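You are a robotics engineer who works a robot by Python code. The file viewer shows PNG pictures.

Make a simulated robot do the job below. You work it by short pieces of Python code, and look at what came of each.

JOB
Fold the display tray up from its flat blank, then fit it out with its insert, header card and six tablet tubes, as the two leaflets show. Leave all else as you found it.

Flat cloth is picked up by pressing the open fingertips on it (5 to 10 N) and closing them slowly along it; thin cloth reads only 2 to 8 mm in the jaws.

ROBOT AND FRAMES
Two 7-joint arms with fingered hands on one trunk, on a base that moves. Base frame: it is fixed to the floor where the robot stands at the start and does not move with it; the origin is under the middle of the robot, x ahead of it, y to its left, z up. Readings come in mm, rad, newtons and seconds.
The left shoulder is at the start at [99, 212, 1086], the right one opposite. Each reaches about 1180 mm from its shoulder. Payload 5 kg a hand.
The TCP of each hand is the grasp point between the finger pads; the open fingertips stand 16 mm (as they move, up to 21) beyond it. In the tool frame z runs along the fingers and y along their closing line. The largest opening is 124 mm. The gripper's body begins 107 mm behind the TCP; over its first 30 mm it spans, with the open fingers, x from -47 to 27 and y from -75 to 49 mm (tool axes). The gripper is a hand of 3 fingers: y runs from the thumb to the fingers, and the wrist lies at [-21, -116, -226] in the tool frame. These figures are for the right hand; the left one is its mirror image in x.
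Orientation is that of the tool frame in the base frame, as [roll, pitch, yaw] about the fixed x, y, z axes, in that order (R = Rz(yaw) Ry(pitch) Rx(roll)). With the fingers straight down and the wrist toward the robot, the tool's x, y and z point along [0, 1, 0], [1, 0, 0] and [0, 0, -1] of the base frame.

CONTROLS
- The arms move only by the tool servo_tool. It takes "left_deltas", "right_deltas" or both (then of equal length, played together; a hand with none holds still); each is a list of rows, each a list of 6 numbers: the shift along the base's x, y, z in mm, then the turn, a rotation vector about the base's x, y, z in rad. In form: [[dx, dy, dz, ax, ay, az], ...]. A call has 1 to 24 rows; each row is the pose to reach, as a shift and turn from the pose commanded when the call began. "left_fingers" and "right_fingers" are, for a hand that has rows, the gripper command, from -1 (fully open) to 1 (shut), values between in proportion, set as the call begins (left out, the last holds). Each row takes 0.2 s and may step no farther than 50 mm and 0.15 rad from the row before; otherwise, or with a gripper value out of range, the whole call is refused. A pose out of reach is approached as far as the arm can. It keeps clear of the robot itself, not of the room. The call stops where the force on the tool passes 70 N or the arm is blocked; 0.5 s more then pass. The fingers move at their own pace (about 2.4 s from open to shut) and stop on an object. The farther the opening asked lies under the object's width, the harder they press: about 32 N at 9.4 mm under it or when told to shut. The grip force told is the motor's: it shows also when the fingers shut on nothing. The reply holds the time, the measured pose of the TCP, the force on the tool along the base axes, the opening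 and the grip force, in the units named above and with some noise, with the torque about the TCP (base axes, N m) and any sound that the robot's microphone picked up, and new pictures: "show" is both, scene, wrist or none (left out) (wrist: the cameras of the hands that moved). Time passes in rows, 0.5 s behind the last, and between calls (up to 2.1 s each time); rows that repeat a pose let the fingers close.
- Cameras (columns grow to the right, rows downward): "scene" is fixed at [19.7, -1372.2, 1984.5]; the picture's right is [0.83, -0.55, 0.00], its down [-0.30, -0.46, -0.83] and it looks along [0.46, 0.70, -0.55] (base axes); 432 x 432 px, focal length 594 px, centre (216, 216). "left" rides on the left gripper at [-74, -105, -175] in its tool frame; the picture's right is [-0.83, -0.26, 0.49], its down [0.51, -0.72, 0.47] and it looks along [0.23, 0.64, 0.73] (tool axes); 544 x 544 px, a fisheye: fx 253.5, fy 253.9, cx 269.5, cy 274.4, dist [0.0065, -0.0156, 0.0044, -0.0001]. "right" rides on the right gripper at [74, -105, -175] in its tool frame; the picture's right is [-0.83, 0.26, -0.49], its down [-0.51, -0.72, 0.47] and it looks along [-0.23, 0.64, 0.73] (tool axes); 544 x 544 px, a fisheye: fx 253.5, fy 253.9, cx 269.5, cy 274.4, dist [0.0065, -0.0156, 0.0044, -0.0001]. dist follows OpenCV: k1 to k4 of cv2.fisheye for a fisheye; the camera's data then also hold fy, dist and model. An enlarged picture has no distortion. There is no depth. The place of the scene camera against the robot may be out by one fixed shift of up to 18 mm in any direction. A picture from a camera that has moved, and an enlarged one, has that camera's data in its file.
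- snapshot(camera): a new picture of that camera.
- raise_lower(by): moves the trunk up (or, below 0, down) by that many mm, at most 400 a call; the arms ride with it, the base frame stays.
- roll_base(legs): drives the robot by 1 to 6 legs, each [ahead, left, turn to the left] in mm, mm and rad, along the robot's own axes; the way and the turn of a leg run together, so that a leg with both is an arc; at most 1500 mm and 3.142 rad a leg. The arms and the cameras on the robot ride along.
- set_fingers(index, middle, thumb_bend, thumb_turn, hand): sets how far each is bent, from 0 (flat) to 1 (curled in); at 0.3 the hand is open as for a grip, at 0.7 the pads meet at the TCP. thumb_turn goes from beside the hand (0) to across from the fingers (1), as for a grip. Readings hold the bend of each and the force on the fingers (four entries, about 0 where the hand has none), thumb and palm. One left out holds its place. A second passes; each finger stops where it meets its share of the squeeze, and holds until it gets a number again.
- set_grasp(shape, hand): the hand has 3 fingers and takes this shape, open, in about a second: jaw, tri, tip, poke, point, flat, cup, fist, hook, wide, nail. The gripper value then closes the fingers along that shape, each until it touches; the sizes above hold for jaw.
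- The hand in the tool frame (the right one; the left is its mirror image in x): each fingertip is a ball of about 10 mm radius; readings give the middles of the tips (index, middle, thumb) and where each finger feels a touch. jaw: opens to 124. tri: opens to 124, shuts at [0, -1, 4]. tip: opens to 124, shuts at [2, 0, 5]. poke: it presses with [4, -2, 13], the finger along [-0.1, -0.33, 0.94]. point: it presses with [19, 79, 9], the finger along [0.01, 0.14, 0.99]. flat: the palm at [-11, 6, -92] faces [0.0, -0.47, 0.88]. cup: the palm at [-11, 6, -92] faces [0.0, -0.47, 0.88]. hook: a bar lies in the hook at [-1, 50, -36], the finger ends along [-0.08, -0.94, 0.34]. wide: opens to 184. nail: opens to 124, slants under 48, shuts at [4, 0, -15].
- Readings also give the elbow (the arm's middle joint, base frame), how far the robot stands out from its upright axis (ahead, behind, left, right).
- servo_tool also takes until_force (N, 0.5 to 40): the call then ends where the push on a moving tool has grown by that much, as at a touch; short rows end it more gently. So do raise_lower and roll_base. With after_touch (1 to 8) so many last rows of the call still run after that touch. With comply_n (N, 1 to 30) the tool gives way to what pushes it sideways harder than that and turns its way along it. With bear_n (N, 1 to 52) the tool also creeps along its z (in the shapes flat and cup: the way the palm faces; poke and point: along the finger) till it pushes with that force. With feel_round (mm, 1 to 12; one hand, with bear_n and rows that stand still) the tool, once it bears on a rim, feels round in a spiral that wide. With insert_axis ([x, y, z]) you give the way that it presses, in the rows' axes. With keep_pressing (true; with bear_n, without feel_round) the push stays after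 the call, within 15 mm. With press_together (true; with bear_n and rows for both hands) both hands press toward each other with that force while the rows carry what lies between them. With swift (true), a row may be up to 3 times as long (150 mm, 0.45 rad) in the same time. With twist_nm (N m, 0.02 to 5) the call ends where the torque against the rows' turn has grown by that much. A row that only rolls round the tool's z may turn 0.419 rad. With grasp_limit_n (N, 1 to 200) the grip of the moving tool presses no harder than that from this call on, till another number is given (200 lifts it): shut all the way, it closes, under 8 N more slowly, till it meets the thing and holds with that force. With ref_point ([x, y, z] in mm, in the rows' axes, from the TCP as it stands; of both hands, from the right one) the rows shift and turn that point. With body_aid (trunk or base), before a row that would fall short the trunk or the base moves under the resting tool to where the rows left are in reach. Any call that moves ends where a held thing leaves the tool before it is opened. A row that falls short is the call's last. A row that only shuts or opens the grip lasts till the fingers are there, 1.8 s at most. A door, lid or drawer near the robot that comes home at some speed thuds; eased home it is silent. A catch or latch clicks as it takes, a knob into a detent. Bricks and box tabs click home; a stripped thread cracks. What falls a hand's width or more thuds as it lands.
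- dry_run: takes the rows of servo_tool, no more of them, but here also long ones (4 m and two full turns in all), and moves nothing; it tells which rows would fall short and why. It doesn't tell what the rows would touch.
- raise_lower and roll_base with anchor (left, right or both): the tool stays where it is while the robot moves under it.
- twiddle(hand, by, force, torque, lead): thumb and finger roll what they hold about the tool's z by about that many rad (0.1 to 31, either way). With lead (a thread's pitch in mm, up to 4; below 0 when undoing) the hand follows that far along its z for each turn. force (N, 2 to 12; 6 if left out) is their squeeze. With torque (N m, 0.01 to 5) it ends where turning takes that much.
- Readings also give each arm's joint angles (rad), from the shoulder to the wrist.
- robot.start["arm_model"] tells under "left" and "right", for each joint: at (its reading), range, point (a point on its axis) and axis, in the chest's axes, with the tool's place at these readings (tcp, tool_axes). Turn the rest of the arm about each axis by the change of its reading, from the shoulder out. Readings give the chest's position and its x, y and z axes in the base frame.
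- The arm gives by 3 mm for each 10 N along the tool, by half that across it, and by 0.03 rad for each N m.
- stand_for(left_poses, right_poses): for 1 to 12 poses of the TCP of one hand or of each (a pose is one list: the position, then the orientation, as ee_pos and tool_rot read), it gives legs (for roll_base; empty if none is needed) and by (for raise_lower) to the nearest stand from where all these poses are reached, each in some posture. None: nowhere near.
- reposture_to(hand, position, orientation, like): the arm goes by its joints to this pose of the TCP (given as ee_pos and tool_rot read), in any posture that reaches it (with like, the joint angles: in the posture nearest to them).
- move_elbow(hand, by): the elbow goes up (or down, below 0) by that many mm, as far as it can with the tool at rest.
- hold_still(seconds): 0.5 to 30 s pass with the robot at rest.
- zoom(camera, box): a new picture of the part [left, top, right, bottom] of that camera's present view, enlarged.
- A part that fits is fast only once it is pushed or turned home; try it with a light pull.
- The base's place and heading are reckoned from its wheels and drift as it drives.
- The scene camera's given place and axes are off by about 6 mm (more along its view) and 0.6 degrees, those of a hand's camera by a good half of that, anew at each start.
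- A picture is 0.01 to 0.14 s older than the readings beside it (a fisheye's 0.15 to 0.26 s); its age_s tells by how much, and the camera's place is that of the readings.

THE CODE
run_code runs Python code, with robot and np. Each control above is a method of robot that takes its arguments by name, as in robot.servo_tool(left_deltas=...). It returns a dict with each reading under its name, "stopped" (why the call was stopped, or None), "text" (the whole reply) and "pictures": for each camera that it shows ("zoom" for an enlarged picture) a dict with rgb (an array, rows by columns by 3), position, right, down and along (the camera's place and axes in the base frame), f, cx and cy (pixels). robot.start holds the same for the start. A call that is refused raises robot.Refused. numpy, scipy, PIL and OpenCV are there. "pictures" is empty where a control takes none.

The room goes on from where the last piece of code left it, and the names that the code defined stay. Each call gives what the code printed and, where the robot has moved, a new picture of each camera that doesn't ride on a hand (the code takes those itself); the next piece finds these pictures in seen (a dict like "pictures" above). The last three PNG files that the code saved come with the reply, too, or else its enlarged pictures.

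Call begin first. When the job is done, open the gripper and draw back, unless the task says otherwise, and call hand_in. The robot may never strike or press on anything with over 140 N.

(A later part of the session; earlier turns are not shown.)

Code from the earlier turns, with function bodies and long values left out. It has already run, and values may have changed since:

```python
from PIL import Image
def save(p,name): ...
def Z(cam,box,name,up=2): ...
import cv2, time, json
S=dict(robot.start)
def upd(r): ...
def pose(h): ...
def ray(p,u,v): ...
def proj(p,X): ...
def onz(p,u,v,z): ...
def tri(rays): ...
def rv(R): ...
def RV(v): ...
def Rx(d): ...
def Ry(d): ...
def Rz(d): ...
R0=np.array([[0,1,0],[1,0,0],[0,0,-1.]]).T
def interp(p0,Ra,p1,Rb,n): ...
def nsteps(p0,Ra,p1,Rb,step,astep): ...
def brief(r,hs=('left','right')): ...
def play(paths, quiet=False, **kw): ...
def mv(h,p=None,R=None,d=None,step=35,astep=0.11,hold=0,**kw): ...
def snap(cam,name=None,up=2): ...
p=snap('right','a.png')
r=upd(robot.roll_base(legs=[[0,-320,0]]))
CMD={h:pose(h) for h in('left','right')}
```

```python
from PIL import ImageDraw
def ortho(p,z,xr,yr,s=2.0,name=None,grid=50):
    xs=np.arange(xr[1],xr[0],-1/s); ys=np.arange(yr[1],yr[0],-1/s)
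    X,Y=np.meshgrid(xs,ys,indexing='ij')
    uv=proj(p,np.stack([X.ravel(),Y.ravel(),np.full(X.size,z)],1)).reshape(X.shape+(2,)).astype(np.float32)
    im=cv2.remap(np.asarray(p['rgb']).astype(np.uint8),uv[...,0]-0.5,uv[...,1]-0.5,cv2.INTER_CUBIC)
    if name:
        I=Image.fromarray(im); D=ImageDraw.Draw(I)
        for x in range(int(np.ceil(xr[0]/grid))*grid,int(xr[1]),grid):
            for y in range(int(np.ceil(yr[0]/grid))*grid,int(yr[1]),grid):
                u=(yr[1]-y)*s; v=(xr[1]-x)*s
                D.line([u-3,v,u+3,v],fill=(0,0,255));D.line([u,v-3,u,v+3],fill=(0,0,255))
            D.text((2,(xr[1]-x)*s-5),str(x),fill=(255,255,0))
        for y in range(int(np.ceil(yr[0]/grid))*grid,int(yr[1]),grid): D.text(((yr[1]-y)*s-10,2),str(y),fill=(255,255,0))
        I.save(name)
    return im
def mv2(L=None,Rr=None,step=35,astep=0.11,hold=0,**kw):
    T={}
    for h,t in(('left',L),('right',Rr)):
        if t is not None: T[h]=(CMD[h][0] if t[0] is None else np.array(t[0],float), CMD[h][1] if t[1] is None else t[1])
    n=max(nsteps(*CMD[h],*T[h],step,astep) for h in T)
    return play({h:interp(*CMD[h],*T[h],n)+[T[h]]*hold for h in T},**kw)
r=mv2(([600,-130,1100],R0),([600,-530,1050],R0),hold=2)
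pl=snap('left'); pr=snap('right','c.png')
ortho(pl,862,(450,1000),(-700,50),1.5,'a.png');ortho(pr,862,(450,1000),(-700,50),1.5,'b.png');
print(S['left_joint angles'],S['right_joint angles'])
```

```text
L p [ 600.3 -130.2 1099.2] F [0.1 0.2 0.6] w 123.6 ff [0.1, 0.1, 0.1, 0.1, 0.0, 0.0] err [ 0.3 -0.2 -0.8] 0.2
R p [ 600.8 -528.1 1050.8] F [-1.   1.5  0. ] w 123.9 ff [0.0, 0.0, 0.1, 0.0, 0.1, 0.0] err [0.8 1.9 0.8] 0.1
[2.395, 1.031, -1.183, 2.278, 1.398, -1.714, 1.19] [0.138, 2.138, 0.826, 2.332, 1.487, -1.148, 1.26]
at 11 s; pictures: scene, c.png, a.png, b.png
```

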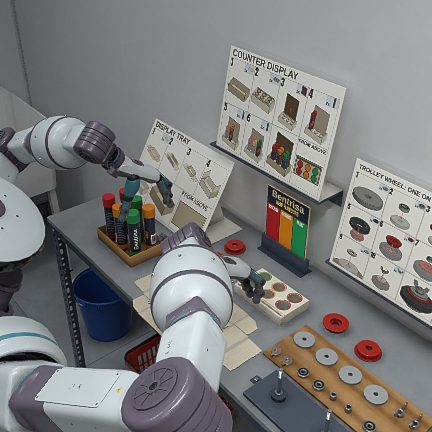

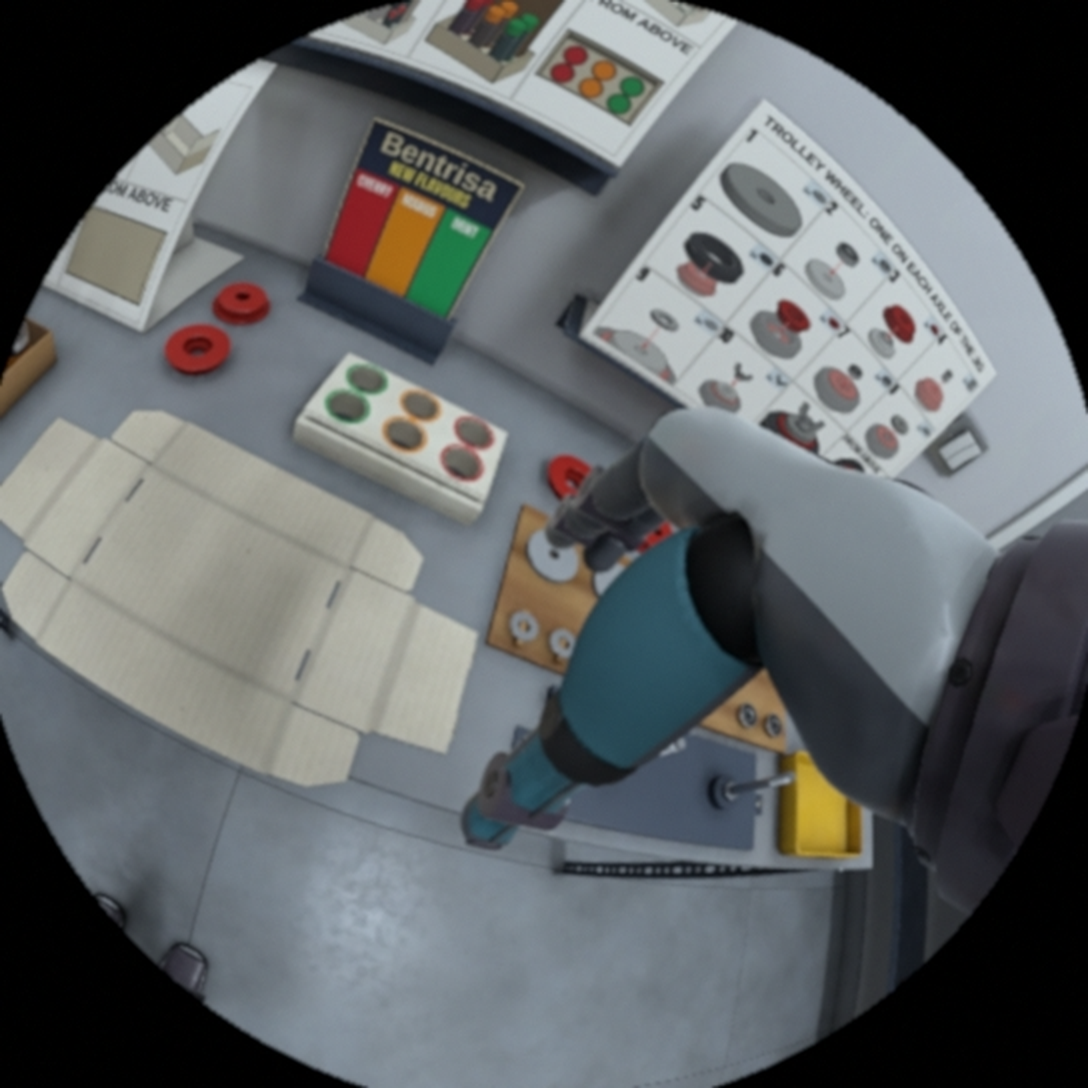

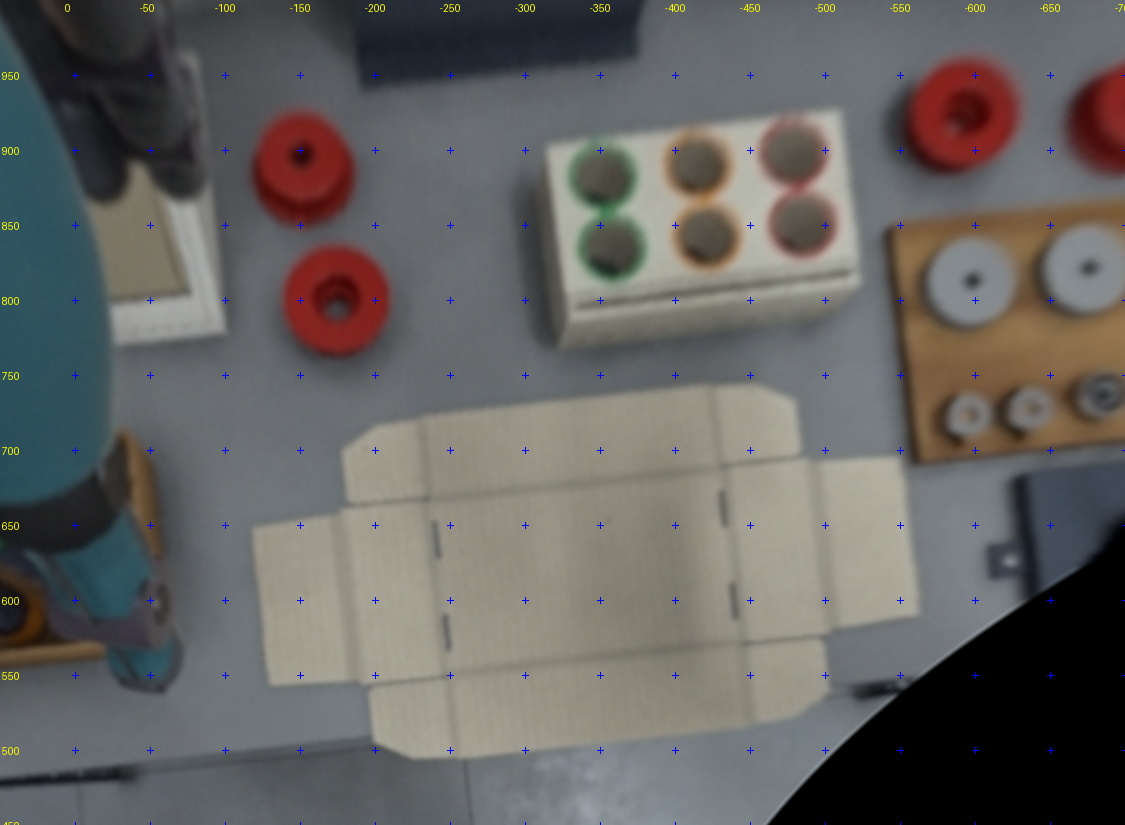

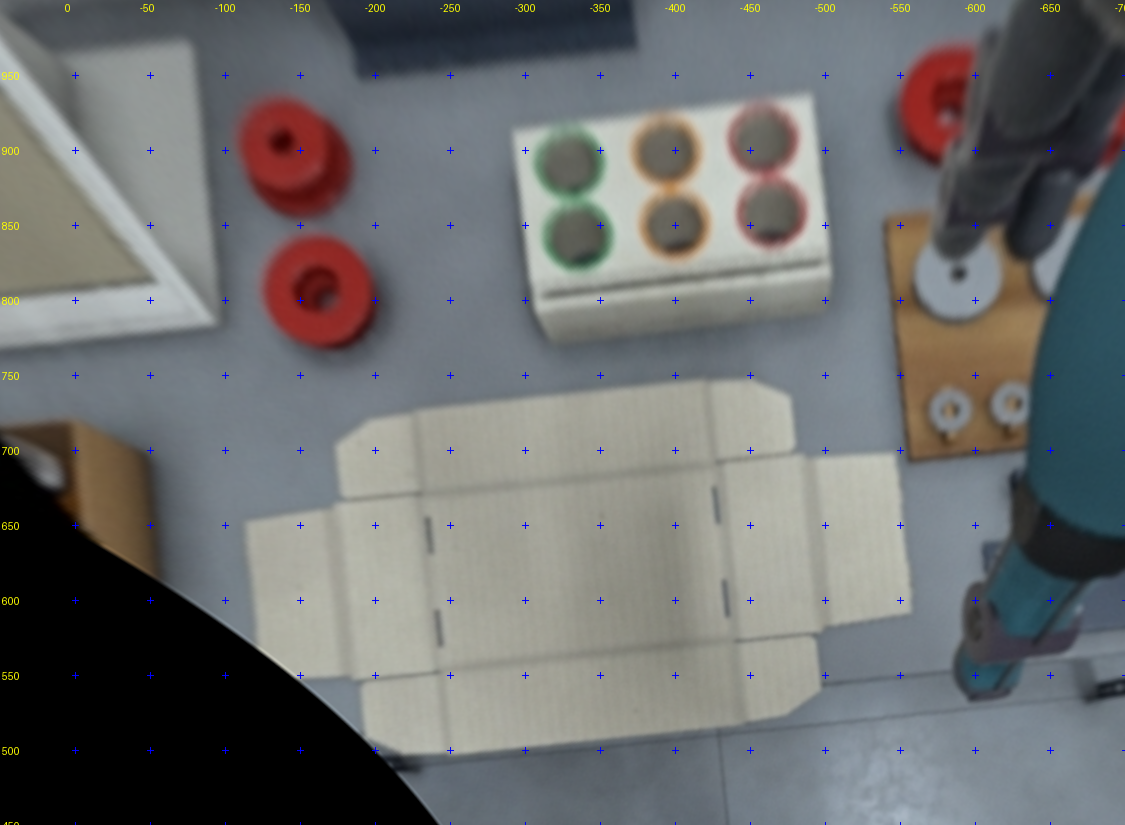

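```python
def zoomat(cam,pts,margin=10,name=None,up=2):
    p=snap(cam); uv=proj(p,pts); lo=uv.min(0)-margin; hi=uv.max(0)+margin
    W=p['rgb'].shape[1]
    c=(lo+hi)/2; hw=min(max((hi-lo).max()/2,20),W/2); c=np.clip(c,hw,W-hw)
    box=[int(c[0]-hw),int(c[1]-hw),int(c[0]+hw),int(c[1]+hw)]
    q=robot.zoom(camera=cam,box=box)['pictures']['zoom']
    if name:
        im=Image.fromarray(np.asarray(q['rgb']).astype(np.uint8)); im.resize((int(im.width*up),int(im.height*up)),Image.LANCZOS).save(name)
    return q
views=[]
basepts=[[670,-215,868],[550,-230,868],[690,-450,868],[570,-460,868]]
def grab():
    robot.hold_still(seconds=0.5)
    for h in('left','right'):
        p=snap(h); q=zoomat(h,basepts,15); views.append((h,p,q))
grab()
for L,Rr in [(([640,-150,1130],Rz(-35)@R0),([640,-520,1100],Rz(35)@R0)),
             (([560,-200,1020],Rz(-10)@Ry(-20)@R0),([580,-480,1000],Rz(10)@Ry(-20)@R0)),
             (([520,-200,1080],Rz(15)@Ry(-15)@R0),([520,-480,1080],Rz(-15)@Ry(-15)@R0)),
             (([720,-200,1080],Rz(-25)@R0),([720,-480,1040],Rz(25)@R0)),
             (([620,-220,1000],Rz(-50)@Ry(-10)@R0),([620,-460,1000],Rz(50)@Ry(-10)@R0))]:
    r=mv2(L,Rr); grab(); print(S['left_elbow'],S['right_elbow'])
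ims=[ortho(p,868,(480,760),(-580,-100),0.8) for h,p,q in views]
Image.fromarray(np.vstack([np.hstack(ims[i:i+2]) for i in range(0,12,2)])).save('a.png')
```

```text
L p [ 639.4 -150.7 1127.1] F [ 0.3  0.6 -0.3] w 123.6 ff [0.0, 0.1, 0.0, 0.0, 0.1, 0.0] err [-0.6 -0.7 -2.9] 0.5
R p [ 640.1 -520.4 1101.1] F [ 1.   0.1 -0.5] w 123.9 ff [0.0, 0.0, 0.1, 0.0, 0.0, 0.0] err [ 0.1 -0.4  1.1] 0.1
[370.6, 281.5, 1146.0] [263.3, -934.9, 1302.9]
L p [ 581.  -187.  1047.3] F [ 0.1 -0.2  0.5] w 123.6 ff [0.0, 0.1, 0.0, 0.0, 0.0, 0.0] err [0. 0. 0.] 0.0
R p [ 592.9 -488.2 1023.7] F [-0.4 -0.1 -0.1] w 123.9 ff [0.0, 0.0, 0.0, 0.1, 0.0, 0.0] err [0. 0. 0.] 0.0
[347.9, 299.0, 1119.4] [245.6, -949.6, 1274.6]
L p [ 580.7 -187.3 1048.7] F [ 0.4 -0.7 -0.6] w 123.6 ff [0.1, 0.0, 0.0, 0.0, 0.0, 0.1] err [0. 0. 0.] 0.0
R p [ 591.9 -487.6 1023.4] F [0.5 0.  0.1] w 123.9 ff [0.1, 0.0, 0.1, 0.0, 0.0, 0.1] err [0. 0. 0.] 0.0
[351.6, 296.8, 1123.1] [248.8, -947.5, 1276.9]
L p [ 720.6 -200.3 1078.1] F [ 0.4 -0.4  0.2] w 123.7 ff [0.0, 0.0, 0.1, 0.0, 0.0, 0.1] err [ 0.6 -0.3 -1.9] 0.3
R p [ 721.8 -480.  1038.9] F [0.  0.4 0.9] w 123.9 ff [0.1, 0.1, 0.0, 0.1, 0.0, 0.0] err [ 1.8  0.  -1.1] 0.3
[435.4, 228.1, 1137.9] [335.4, -873.7, 1326.8]
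L p [ 619.2 -221.5  999.4] F [ 0.5  0.7 -0.2] w 123.7 ff [0.0, 0.0, 0.1, 0.1, 0.1, 0.0] err [-0.8 -1.5 -0.6] 0.2
R p [ 618.9 -459.7 1000.6] F [-0.2 -0.3 -0.2] w 123.9 ff [0.1, 0.1, 0.0, 0.0, 0.0, 0.1] err [-1.1  0.3  0.6] 0.2
[355.9, 293.3, 1074.4] [279.5, -946.3, 1249.0]
at 23 s; pictures: scene, a.png
```

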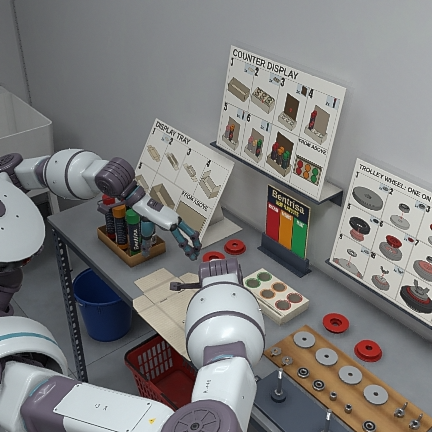

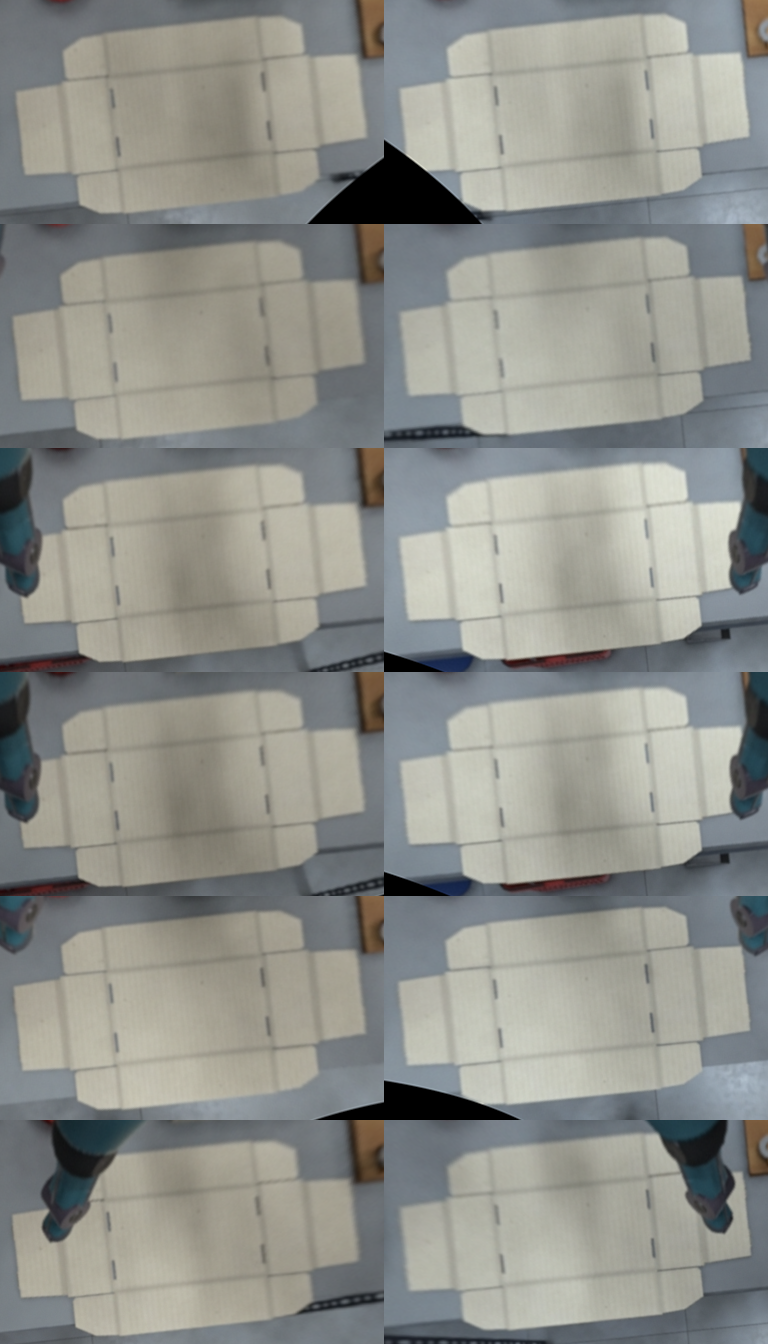

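```python
from scipy.optimize import least_squares
CAMT={'right':(np.array([74,-105,-175.]),None),'left':(np.array([-74,-105,-175.]),None)}
def patch(p,c,z,hw,s=3):
    g=ortho(p,z,(c[0]-hw,c[0]+hw),(c[1]-hw,c[1]+hw),s).astype(np.float32).mean(2)
    return g
ref=views[9][1]
ortho(ref,868,(480,760),(-580,-100),2.4,'a.png')
feats=np.array([[643,-238],[582,-244],[664,-430],[603,-436],[668,-180],[547,-192],[696,-484],[577,-495],[707,-176],[733,-478],[540,-498],[696,-549],[592,-560],[653,-117],[548,-127],[507,-195],[724,-200],[746,-453]],float)
obs=[]
for j,c in enumerate(feats):
    T=patch(ref,c,868,16)
    for i,(h,p,q) in enumerate(views):
        I=patch(p,c,868,26)
        m=cv2.matchTemplate(I,T,cv2.TM_CCOEFF_NORMED); _,mx,_,loc=cv2.minMaxLoc(m)
        if mx<0.85 or min(loc)==0 or max(loc)>=m.shape[0]-1: continue
        u,v=loc
        du=0.5*(m[v,u-1]-m[v,u+1])/(m[v,u-1]-2*m[v,u]+m[v,u+1]); dv=0.5*(m[v-1,u]-m[v+1,u])/(m[v-1,u]-2*m[v,u]+m[v+1,u])
        X=[c[0]-((v+dv)/3-10),c[1]-((u+du)/3-10),868]
        obs.append((i,j,proj(p,X)[0]))
print(len(obs))
def corr(p,x):
    A=np.array([p['right'],p['down'],p['along']]).T
    q=dict(p); B=A@RV(x[3:6]); q['position']=np.array(p['position'])+A@x[:3]
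    q['right'],q['down'],q['along']=B.T; return q
def res(x):
    cs={'left':x[:6],'right':x[6:12]}; z=x[12]; F=x[13:].reshape(-1,2)
    P=[corr(p,cs[h]) for h,p,q in views]
    out=[(proj(P[i],[*F[j],z])[0]-uv) for i,j,uv in obs]
    return np.concatenate([np.ravel(out)/0.5,x[:3]/3,x[6:9]/3,x[3:6]/0.006,x[9:12]/0.006])
x0=np.concatenate([np.zeros(12),[868],feats.ravel()])
sol=least_squares(res,x0,loss='soft_l1',x_scale=np.r_[[1,1,1,.003,.003,.003]*2,np.ones(1+feats.size)])
x=sol.x; print(x[:3],np.degrees(x[3:6]),x[6:9],np.degrees(x[9:12]),x[12]); print(x[13:].reshape(-1,2)); print(np.sqrt(np.mean(res(x)[:-12]**2))*0.5, np.sqrt(np.mean(res(x0)[:-12]**2))*0.5)
```

```text
180
[-5.34  1.5   0.46] [ 0.09 -0.23 -0.09] [-0.54 -1.54 -1.59] [ 0.22  0.05 -0.25] 863.7679804242596
[[ 641.95 -233.69]
 [ 580.02 -240.1 ]
 [ 664.72 -428.14]
 [ 603.06 -434.37]
 [ 667.14 -174.72]
 [ 544.38 -187.47]
 [ 697.74 -482.65]
 [ 577.07 -494.44]
 [ 706.76 -170.5 ]
 [ 735.1  -476.41]
 [ 539.77 -497.88]
 [ 698.33 -549.02]
 [ 593.09 -560.42]
 [ 651.64 -110.78]
 [ 545.33 -121.21]
 [ 504.96 -191.1 ]
 [ 724.29 -194.77]
 [ 748.28 -451.17]]
0.5266304352499734 2.076333985607975
at 23 s; pictures: a.png
```

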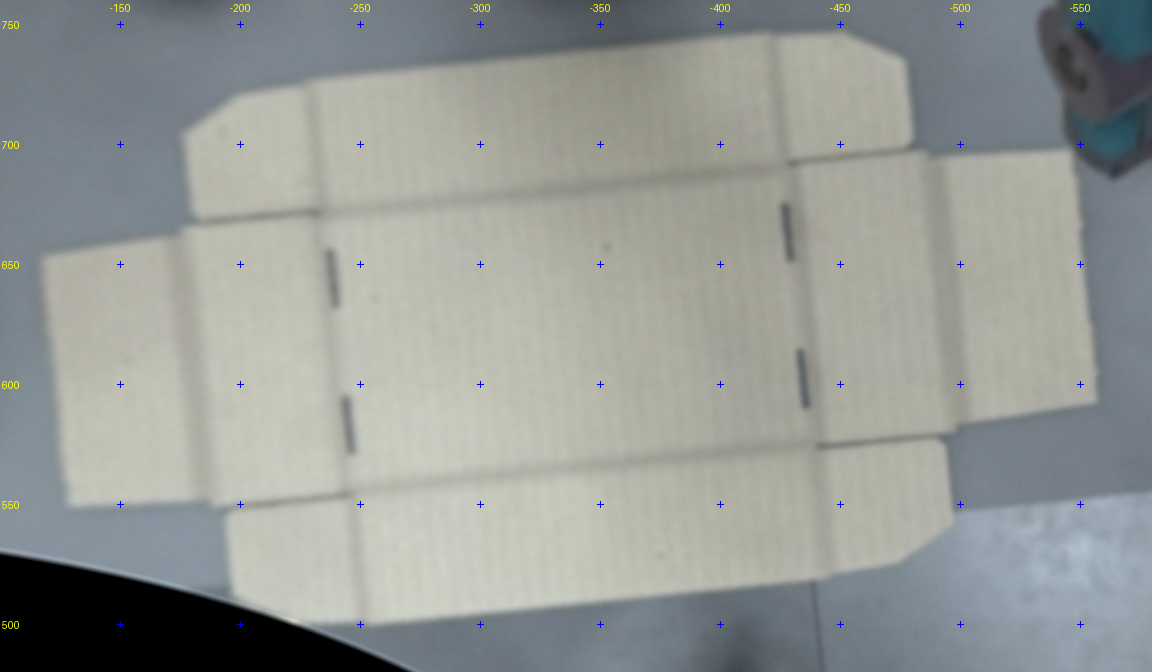

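```python
CS={'left':x[:6].copy(),'right':x[6:12].copy()}
def fix(cam,p):
    return corr(p,CS[cam]) if cam in CS else p
def saveim(rgb,name,up=2):
    im=Image.fromarray(np.asarray(rgb).astype(np.uint8)); im=im.resize((int(im.width*up),int(im.height*up)),Image.LANCZOS); im.save(name); return im
def snap(cam,name=None,up=2):
    p=fix(cam,robot.snapshot(camera=cam)['pictures'][cam]); LAST[cam]=p
    if name: saveim(p['rgb'],name,up)
    return p
LAST={}
def zoomat(cam,pts,margin=10,name=None,up=2):
    p=snap(cam); uv=proj(p,pts); lo=uv.min(0)-margin; hi=uv.max(0)+margin
    W=p['rgb'].shape[1]
    c=(lo+hi)/2; hw=min(max((hi-lo).max()/2,20),W/2); c=np.clip(c,hw,W-hw)
    box=[int(c[0]-hw),int(c[1]-hw),int(c[0]+hw),int(c[1]+hw)]
    q=fix(cam,robot.zoom(camera=cam,box=box)['pictures']['zoom'])
    if name: saveim(q['rgb'],name,up)
    return q
def tips(h):
    p,R=pose(h); return p+np.array(S[h+'_fingertips'])@R.T
def overlay(p,name,pts=(),lines=(),balls=(),up=2):
    im=saveim(p['rgb'],name,up); D=ImageDraw.Draw(im)
    for X in pts:
        u,v=proj(p,X)[0]*up; D.line([u-5,v,u+5,v],fill=(255,0,0)); D.line([u,v-5,u,v+5],fill=(255,0,0))
    for a,b in lines:
        uv=proj(p,np.linspace(a,b,8))*up; D.line([tuple(t) for t in uv],fill=(0,0,255))
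    for X in balls:
        d=np.array(X)-p['position']; d/=np.linalg.norm(d); e=np.cross(d,[0.1,0.2,1]); e/=np.linalg.norm(e); f=np.cross(d,e)
        uv=proj(p,[X+10*(np.cos(t)*e+np.sin(t)*f) for t in np.linspace(0,6.29,25)])*up; D.line([tuple(t) for t in uv],fill=(255,255,0))
    im.save(name)
F=x[13:].reshape(-1,2)
C=F[:4].mean(0); e=(F[0]+F[1]-F[2]-F[3]); yaw=np.degrees(np.arctan2(-e[0],e[1])); print(C,yaw)
def orthoB(p,C,yaw,z,hx,hy,s,name=None,grid=20):
    xs=np.arange(hx,-hx,-1/s); ys=np.arange(hy,-hy,-1/s)
    X,Y=np.meshgrid(xs,ys,indexing='ij')
    P=np.stack([X.ravel(),Y.ravel(),np.zeros(X.size)],1)@Rz(yaw).T+[C[0],C[1],z]
    uv=proj(p,P).reshape(X.shape+(2,)).astype(np.float32)
    im=cv2.remap(np.asarray(p['rgb']).astype(np.uint8),uv[...,0]-0.5,uv[...,1]-0.5,cv2.INTER_CUBIC)
    I=Image.fromarray(im); D=ImageDraw.Draw(I)
    for a in range(-int(hx//grid)*grid,int(hx),grid):
        for b in range(-int(hy//grid)*grid,int(hy),grid):
            u=(hy-b)*s; v=(hx-a)*s
            D.line([u-2,v,u+2,v],fill=(0,0,255));D.line([u,v-2,u,v+2],fill=(0,0,255))
        D.text((2,(hx-a)*s-5),str(a),fill=(255,255,0))
    for b in range(-int(hy//grid)*grid,int(hy),grid): D.text(((hy-b)*s-8,2),str(b),fill=(255,255,0))
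    if name: I.save(name)
    return np.array(I)
orthoB(fix('right',views[9][1]),C,yaw,863.8,130,240,2.5,'a.png')
for h,n in(('left','b.png'),('right','c.png')):
    q=zoomat(h,tips(h),25); overlay(q,n,balls=tips(h))
```

```text
[ 622.44 -334.08] 6.721942790485019
at 23 s; pictures: a.png, b.png, c.png
```

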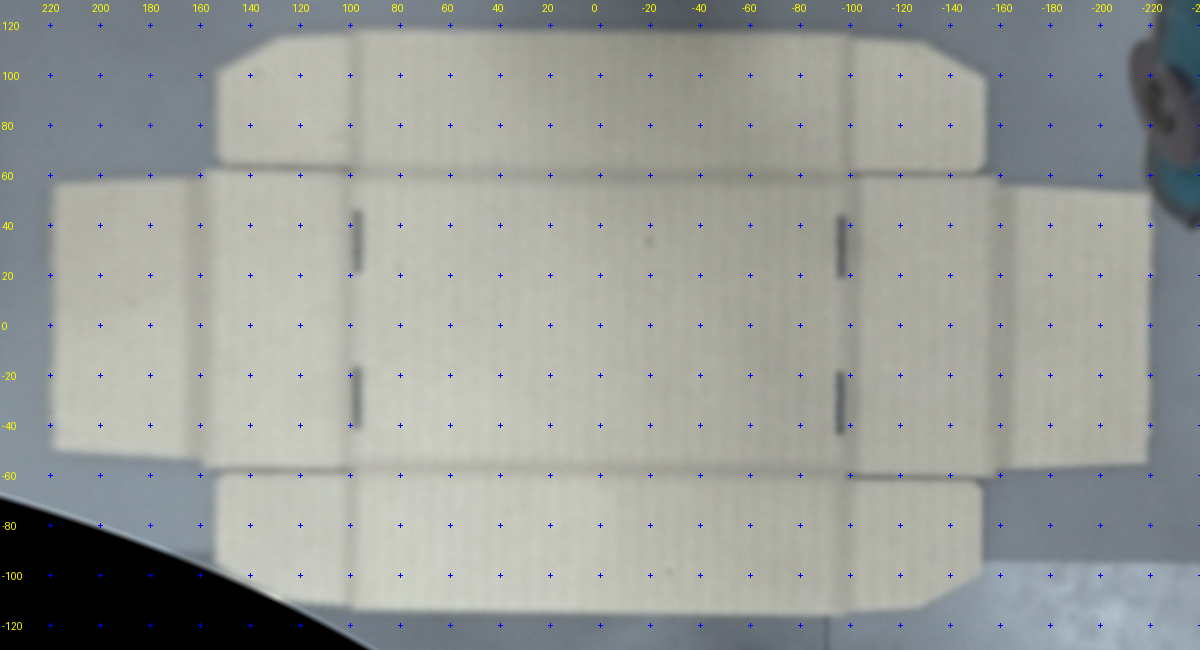

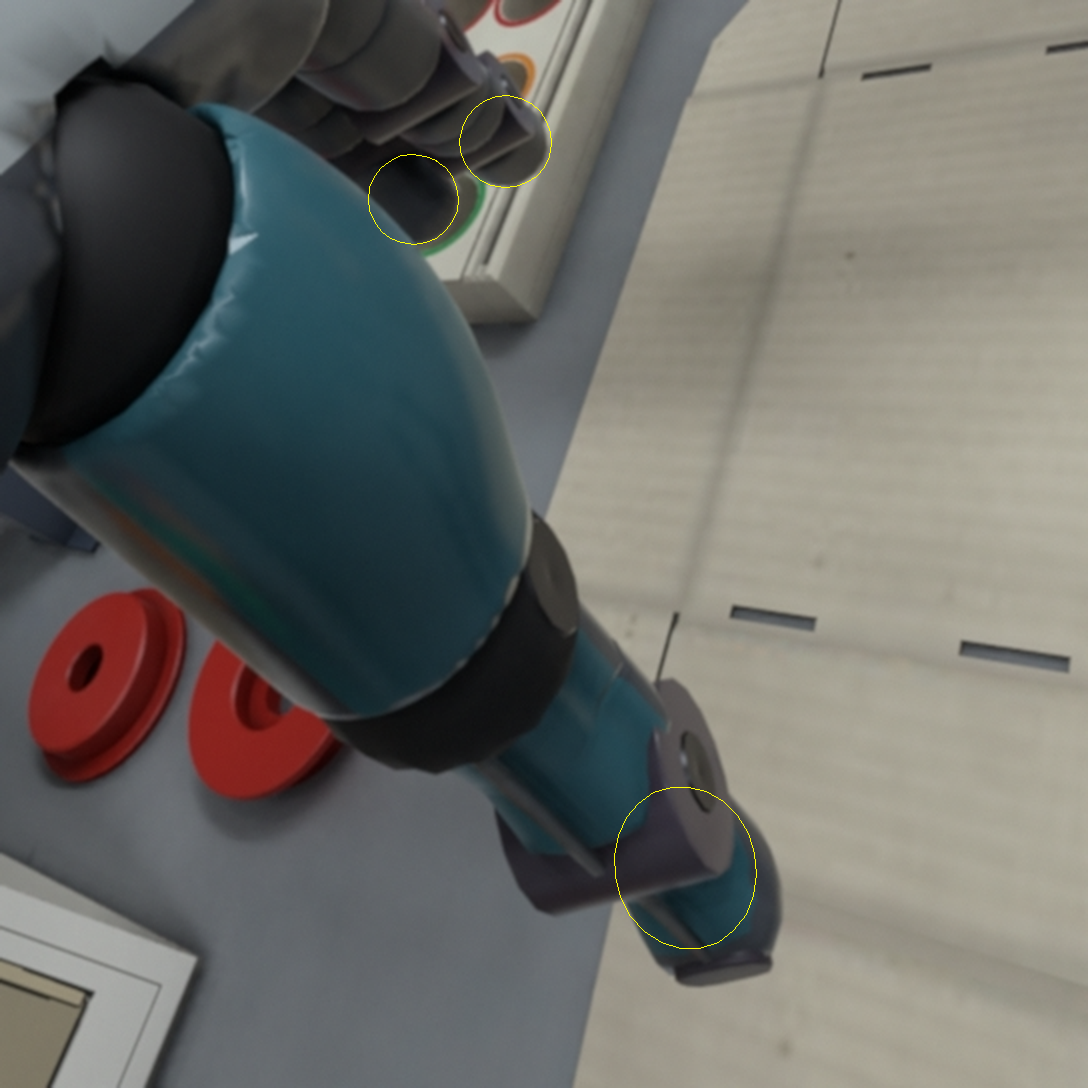

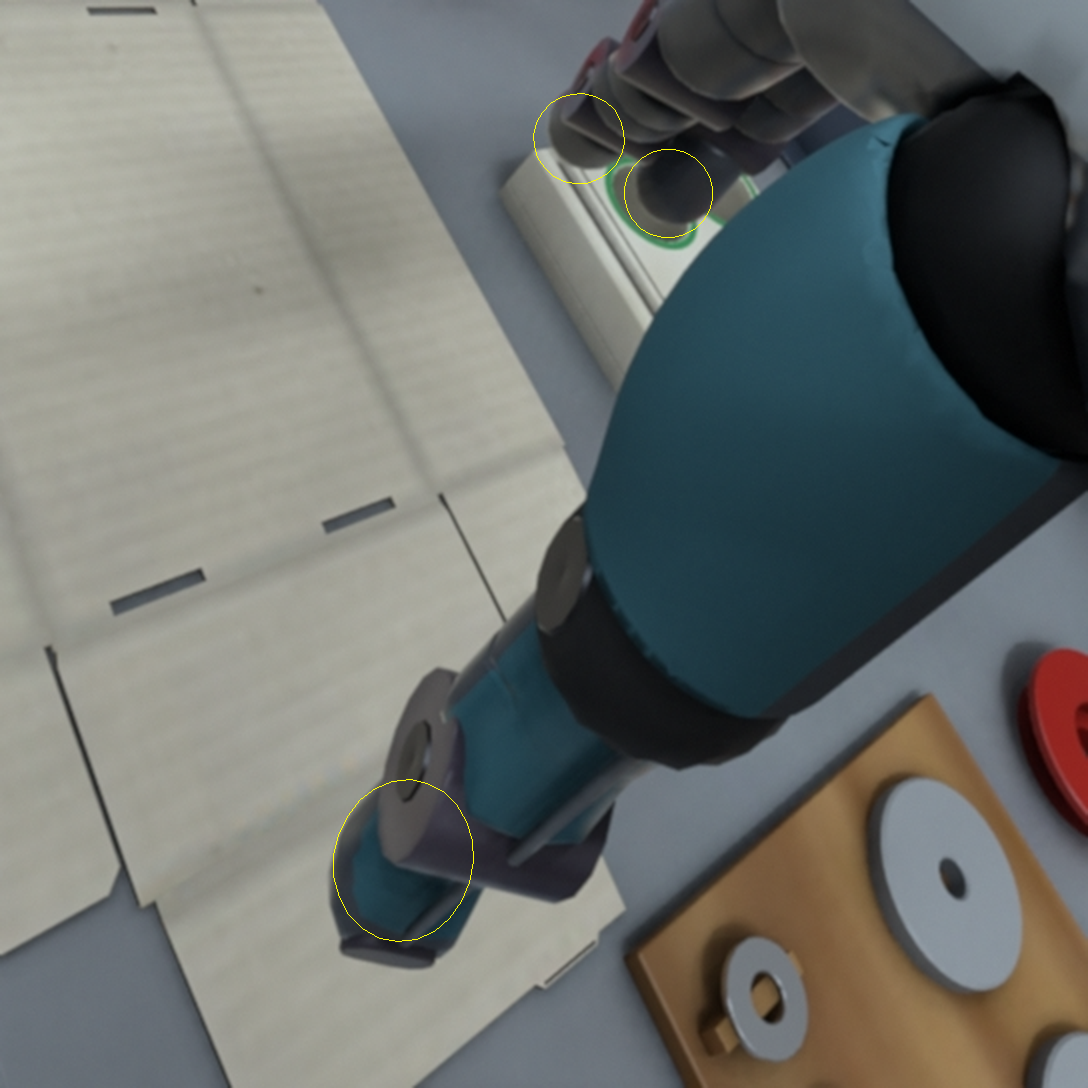

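```python
_play=play
def brief(r,hs=('left','right')):
    for h in hs:
        print(h[0].upper(),'p',np.array(S[h+'_ee_pos']),'F',np.array(S[h+'_ft_force']),'w',S[h+'_gripper_width'],'ff',S[h+'_finger forces'],'err',(np.array(S[h+'_ee_pos'])-TGT.get(h,CMD[h])[0]).round(1), round(np.degrees(np.linalg.norm(rv(pose(h)[1]@TGT.get(h,CMD[h])[1].T))),1))
    if r.get('stopped'): print('STOPPED',r['stopped'])
    for l in r['text'].split('\n'):
        key=l.split(':')[0]
        if key not in STD and l.strip(): print('  >',l)
STD=set(robot.start.keys()); TGT={}
def play(paths,quiet=False,**kw):
    n=max(len(v) for v in paths.values())
    paths={h:list(v)+[v[-1]]*(n-len(v)) for h,v in paths.items()}
    nch=int(np.ceil(n/24)); sz=int(np.ceil(n/nch))
    for i in range(0,n,sz):
        a=dict(kw)
        for h,v in paths.items():
            p0,Ra=CMD[h]
            a[h+'_deltas']=[[float(x) for x in list(p-p0)+list(rv(R@Ra.T))] for p,R in v[i:i+sz]]
        r=upd(robot.servo_tool(**a)); short=False
        for h,v in paths.items():
            CMD[h]=TGT[h]=v[i:i+sz][-1]
            far=np.linalg.norm(pose(h)[0]-CMD[h][0])>12 or np.linalg.norm(rv(pose(h)[1]@CMD[h][1].T))>0.12
            if r['stopped'] or 'bear_n' in kw or 'comply_n' in kw or far: CMD[h]=pose(h)
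            short|=far and 'bear_n' not in kw
        if r['stopped'] or short: break
        if not quiet and i+sz<n: brief(r,[])
    r['short']=short
    if not quiet or short or r['stopped']: brief(r,list(paths))
    return r
r=mv2(([600,-230,1100],Rz(-20)@R0),([560,-540,1080],Rz(70)@Ry(-30)@R0))
r=mv2(([620,-260,1080],R0),([560,-520,1070],Rz(85)@Ry(-40)@R0))
p=snap('right','a.png')
```

```text
L p [ 598.6 -231.7 1099.7] F [-0.2  0.1 -0.4] w 123.7 ff [0.0, 0.0, 0.0, 0.1, 0.0, 0.1] err [-1.4 -1.7 -0.3] 0.3
R p [ 560.4 -540.9 1080.3] F [ 0.   0.6 -0.8] w 123.9 ff [0.0, 0.0, 0.0, 0.0, 0.0, 0.0] err [ 0.4 -0.9  0.3] 0.3
  > left joints allow a turn about the tool's z of: [3.84, -2.094]
  > right joints allow a turn about the tool's z of: [3.84, -2.967]
L p [ 619.9 -259.4 1080.1] F [ 0.   0.1 -0.6] w 123.7 ff [0.0, 0.0, 0.0, 0.0, 0.1, 0.0] err [-0.1  0.6  0.1] 0.3
R p [ 560.9 -520.7 1071.6] F [-0.1 -0.4 -0.2] w 123.9 ff [0.0, 0.0, 0.0, 0.1, 0.0, 0.1] err [ 0.9 -0.7  1.6] 0.4
  > left joints allow a turn about the tool's z of: [4.189, -1.745]
  > right joints allow a turn about the tool's z of: [4.189, -2.618]
at 27 s; pictures: scene, a.png
```

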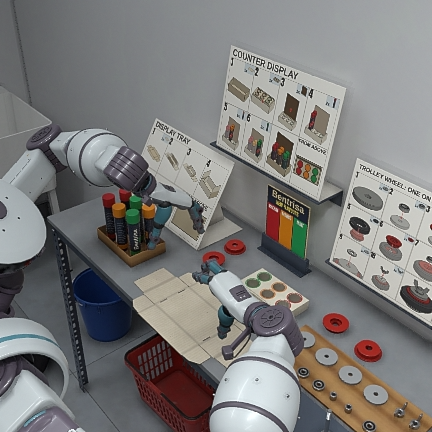

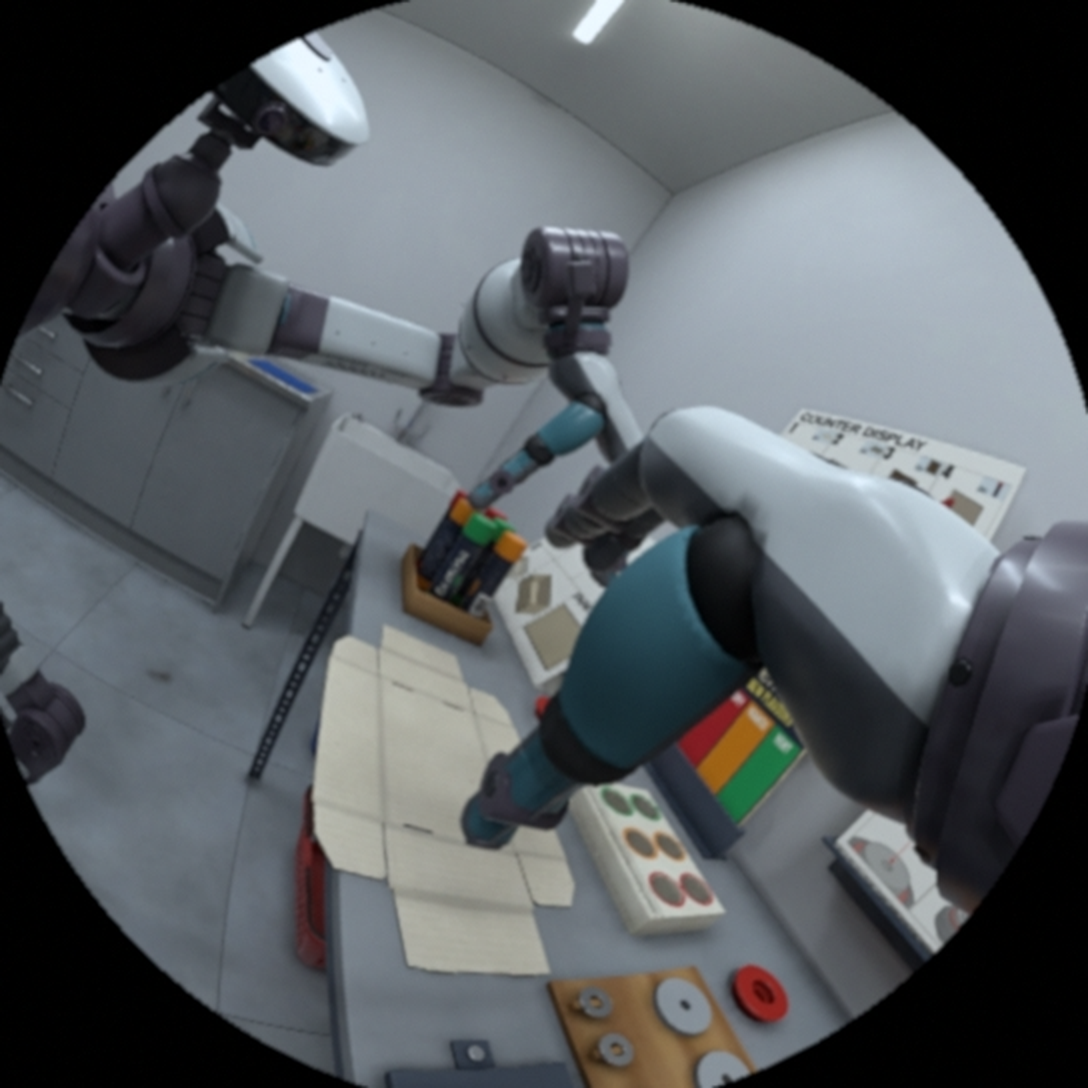

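```python
r=mv2(([570,-290,1080],R0),([690,-470,1050],Rz(85)@Ry(-40)@R0))
def planeview(p,O,ex,ey,xr,yr,s,grid=20):
    xs=np.arange(xr[0],xr[1],1/s); ys=np.arange(yr[0],yr[1],1/s)
    Y,X=np.meshgrid(ys,xs,indexing='ij')
    P=np.array(O)+X.reshape(-1,1)*np.array(ex)+Y.reshape(-1,1)*np.array(ey)
    uv=proj(p,P).reshape(X.shape+(2,)).astype(np.float32)
    im=cv2.remap(np.asarray(p['rgb']).astype(np.uint8),uv[...,0]-0.5,uv[...,1]-0.5,cv2.INTER_CUBIC)
    I=Image.fromarray(im); D=ImageDraw.Draw(I)
    for a in range(int(np.ceil(xr[0]/grid))*grid,int(xr[1]),grid):
        for b in range(int(np.ceil(yr[0]/grid))*grid,int(yr[1]),grid):
            u=(a-xr[0])*s; v=(b-yr[0])*s
            D.line([u-2,v,u+2,v],fill=(255,0,0));D.line([u,v-2,u,v+2],fill=(255,0,0))
        D.text(((a-xr[0])*s-8,2),str(a),fill=(255,255,0))
    for b in range(int(np.ceil(yr[0]/grid))*grid,int(yr[1]),grid): D.text((2,(b-yr[0])*s-5),str(b),fill=(255,255,0))
    return I
def prof():
    P,R=pose('left')
    q=zoomat('right',[P+R@[0,a,b] for a in(-100,100) for b in(-150,30)],0)
    I=planeview(q,P,R[:,1],R[:,2],(-110,110),(-150,40),2.4); D=ImageDraw.Draw(I)
    for t in S['left_fingertips']:
        u=(t[1]+110)*2.4; v=(t[2]+150)*2.4; D.ellipse([u-24,v-24,u+24,v+24],outline=(255,255,0))
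    print(S['left_shape'],S['left_bend'],S['left_fingertips'],S['left_gripper_width'])
    return np.array(I)
def grip(h,f,n=6,**kw): return play({h:[CMD[h]]*n},**{h+'_fingers':f},**kw)
def shape(h,s): return upd(robot.set_grasp(shape=s,hand=h))
ims=[prof()]
grip('left',0.3,quiet=True); ims.append(prof())
grip('left',1,quiet=True); ims.append(prof())
shape('left','poke'); ims.append(prof())
shape('left','point'); ims.append(prof())
shape('left','wide'); ims.append(prof())
shape('left','nail'); grip('left',0.3,quiet=True); ims.append(prof())
grip('left',0.8,quiet=True); ims.append(prof())
Image.fromarray(np.vstack([np.hstack(ims[0:2]),np.hstack(ims[2:4])])).save('a.png')
Image.fromarray(np.vstack([np.hstack(ims[4:6]),np.hstack(ims[6:8])])).save('b.png')
```

```text
L p [ 568.5 -290.1 1079. ] F [ 0.4 -0.9  0.1] w 123.7 ff [0.0, 0.1, 0.0, 0.1, 0.0, 0.0] err [-1.5 -0.1 -1. ] 0.3
R p [ 689.8 -471.6 1050.9] F [ 0.9  0.4 -0.8] w 123.9 ff [0.1, 0.0, 0.0, 0.0, 0.0, 0.0] err [-0.2 -1.6  0.9] 0.4
  > left joints allow a turn about the tool's z of: [4.363, -1.571]
  > right joints allow a turn about the tool's z of: [4.189, -2.443]
jaw [0.3, 0.3, 0.3, 0.97] [[-9.0, 70.9, 4.3], [16.1, 71.6, 4.9], [0.8, -71.3, 1.8]] 123.7
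jaw [0.56, 0.56, 0.56, 1.0] [[-7.3, 30.9, 5.2], [15.3, 31.1, 5.1], [0.5, -31.8, 3.4]] 42.8
jaw [0.71, 0.72, 0.73, 1.0] [[-7.8, 5.4, 4.4], [15.2, 2.6, 2.1], [1.2, -4.0, 2.1]] 0.0
poke [0.68, 0.9, 1.0, 0.93] [[-3.3, 5.9, 6.0], [13.4, -4.6, -51.1], [-14.8, -1.3, -43.1]] 0.0
point [0.27, 0.96, 0.97, 0.6] [[-19.3, 79.9, -2.0], [14.4, -10.0, -63.1], [-24.0, 41.7, -34.3]] 0.0
wide [0.15, 0.2, 0.0, 0.83] [[-8.7, 100.0, -18.9], [15.1, 94.2, -13.9], [-1.4, -100.1, -15.2]] 152.1
nail [0.66, 0.93, 0.48, 1.0] [[-3.4, 32.4, -14.7], [12.3, -3.9, -57.2], [-3.2, -32.8, -15.8]] 43.7
nail [0.73, 0.93, 0.5, 1.0] [[-6.3, 16.8, -14.8], [12.3, -3.9, -57.2], [-2.4, -16.7, -16.5]] 12.1
at 45 s; pictures: scene, a.png, b.png
```

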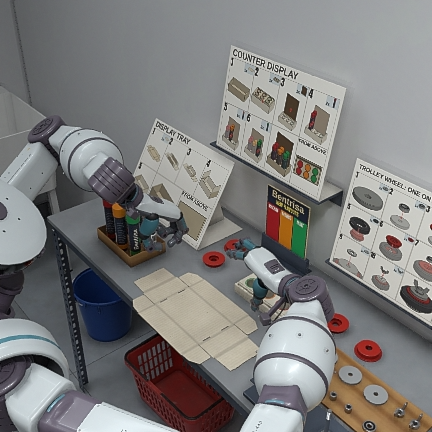

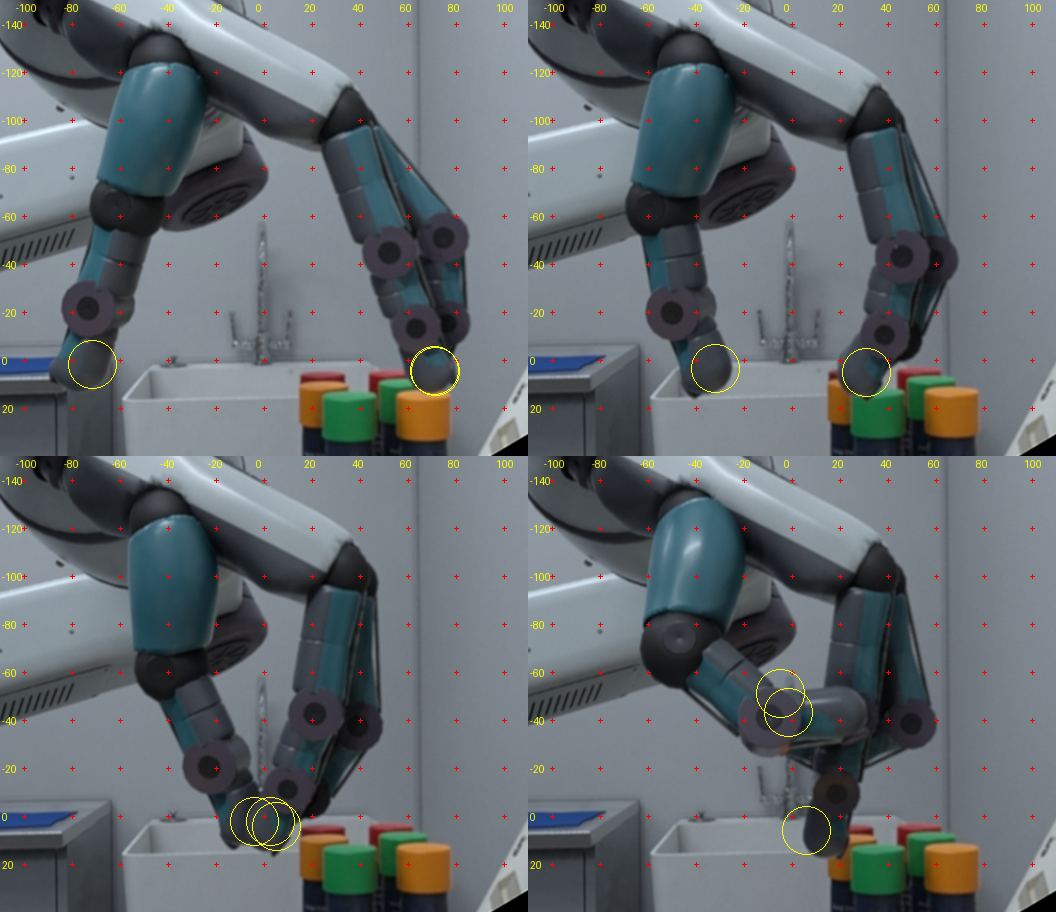

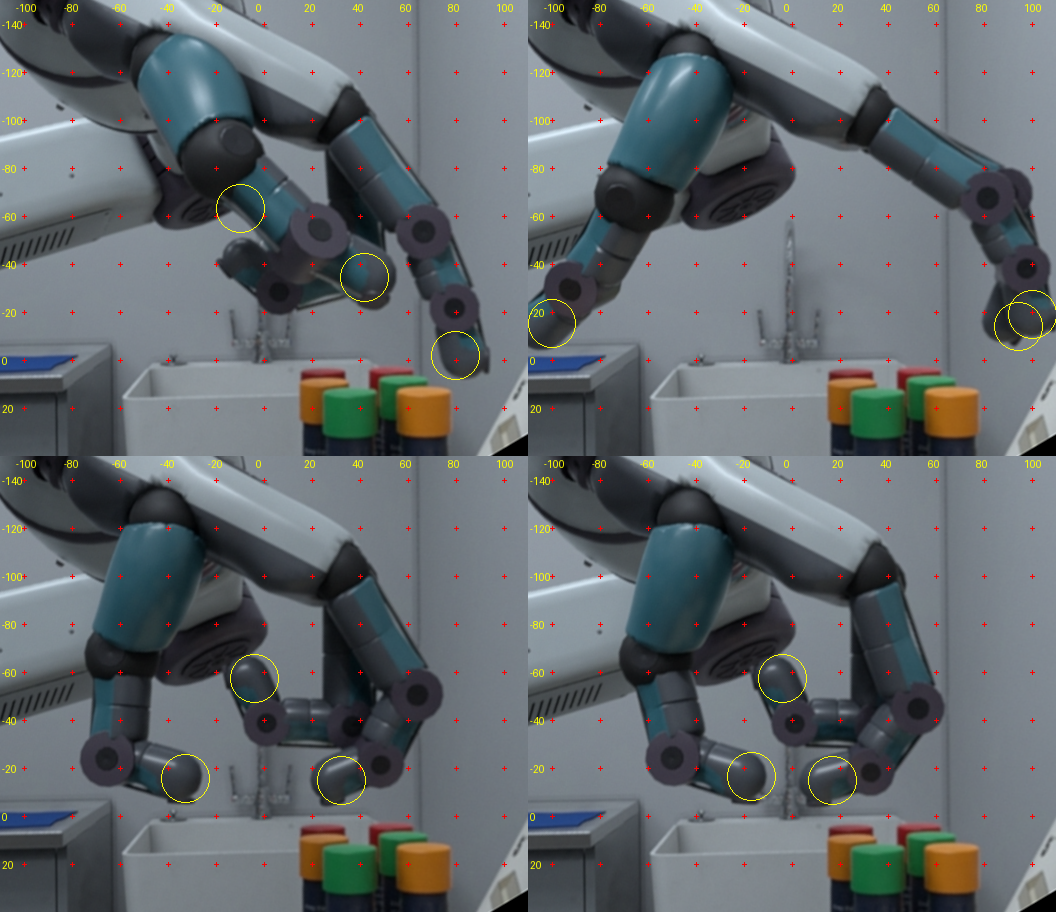

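```python
B={'C':np.array([622.0,-334.1]),'yaw':6.1,'z':863.8}
def PB(x,y,z): return Rz(B['yaw'])@np.array([x,y,z],float)+[B['C'][0],B['C'][1],B['z']]
def toB(P): return (np.array(P,float)-[B['C'][0],B['C'][1],B['z']])@Rz(B['yaw'])
def RB(yaw=0,tilt=0,roll=0): return Rz(B['yaw']+yaw)@Ry(-tilt)@Rx(roll)@R0
def fing(h,**k):
    r=upd(robot.set_fingers(hand=h,**k)); print(S[h+'_bend'],S[h+'_fingertips']); return r
shape('left','jaw'); shape('right','point')
r=mv2((PB(25,30,120),RB(-80)),(PB(-200,-120,120),RB(30)),left_fingers=-0.1)
r=mv('left',PB(25,30,35),RB(-90))
print(toB(tips('left')))
r=mv('left',PB(25,30,5),step=2,until_force=4)
print(toB(tips('left')))
fing('right',index=0.0)
```

```text
L p [ 628.9 -301.   999.8] F [0.5 0.1 0.3] w 68.4 ff [0.1, 0.0, 0.0, 0.0, 0.0, 0.1] err [-14.8   0.6  16. ] 12.4
R p [ 500.9 -474.5 1001.3] F [-0.6 -0.6 -0.4] w 0.0 ff [0.0, 0.0, 0.1, 0.0, 0.0, 0.0] err [65.   0.2 17.5] 15.4
  > right hand out of reach, approached as far as the arm can: row 10 (row 10: joint 4 at its end (1 is at the shoulder); short by 22.0 mm and 0.087 rad)
  > left joints allow a turn about the tool's z of: [3.142, -2.793]
  > right joints allow a turn about the tool's z of: [0.0, -3.665]
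L p [ 642.1 -303.2  906.6] F [-0.1  0.1  0.6] w 68.4 ff [0.0, 0.1, 0.0, 0.0, 0.0, 0.0] err [-1.6 -1.6  7.8] 1.0
  > left joints allow a turn about the tool's z of: [2.967, -2.967]
  > the left forearm leant on something, up to 50 N
  > hardest press of base, trunk or arm so far: 49 N
[[ 14.83 -15.83  37.91]
 [ 39.13 -15.39  38.57]
 [ 23.75  72.96  38.37]]
L p [ 649.2 -301.6  909. ] F [-0.3 -0.1 -1.1] w 68.5 ff [0.1, 0.0, 0.0, 0.0, 0.0, 0.0] err [ 5.5  0.  40.2] 1.8
STOPPED stopped in row 3 (left hand): the arm was blocked (forearm on something outside); the commanded pose is now the measured one
  > left joints allow a turn about the tool's z of: [2.967, -2.967]
  > the left forearm leant on something, up to 80 N
  > hardest press of base, trunk or arm so far: 80 N
  > stops so far: 1
  > stopped in row 3 (left hand): the arm was blocked (forearm on something outside); the commanded pose is now the measured one
[[ 22.38 -15.08  40.57]
 [ 46.66 -14.49  41.52]
 [ 30.77  73.76  40.42]]
[0.12, 1.0, 1.0, 0.86] [[13.3, 100.3, -12.2], [-14.6, -9.1, -69.2], [23.0, 37.3, -33.1]]
at 55 s; hardest press of base, trunk or arm so far: 80 N; pictures: scene
```

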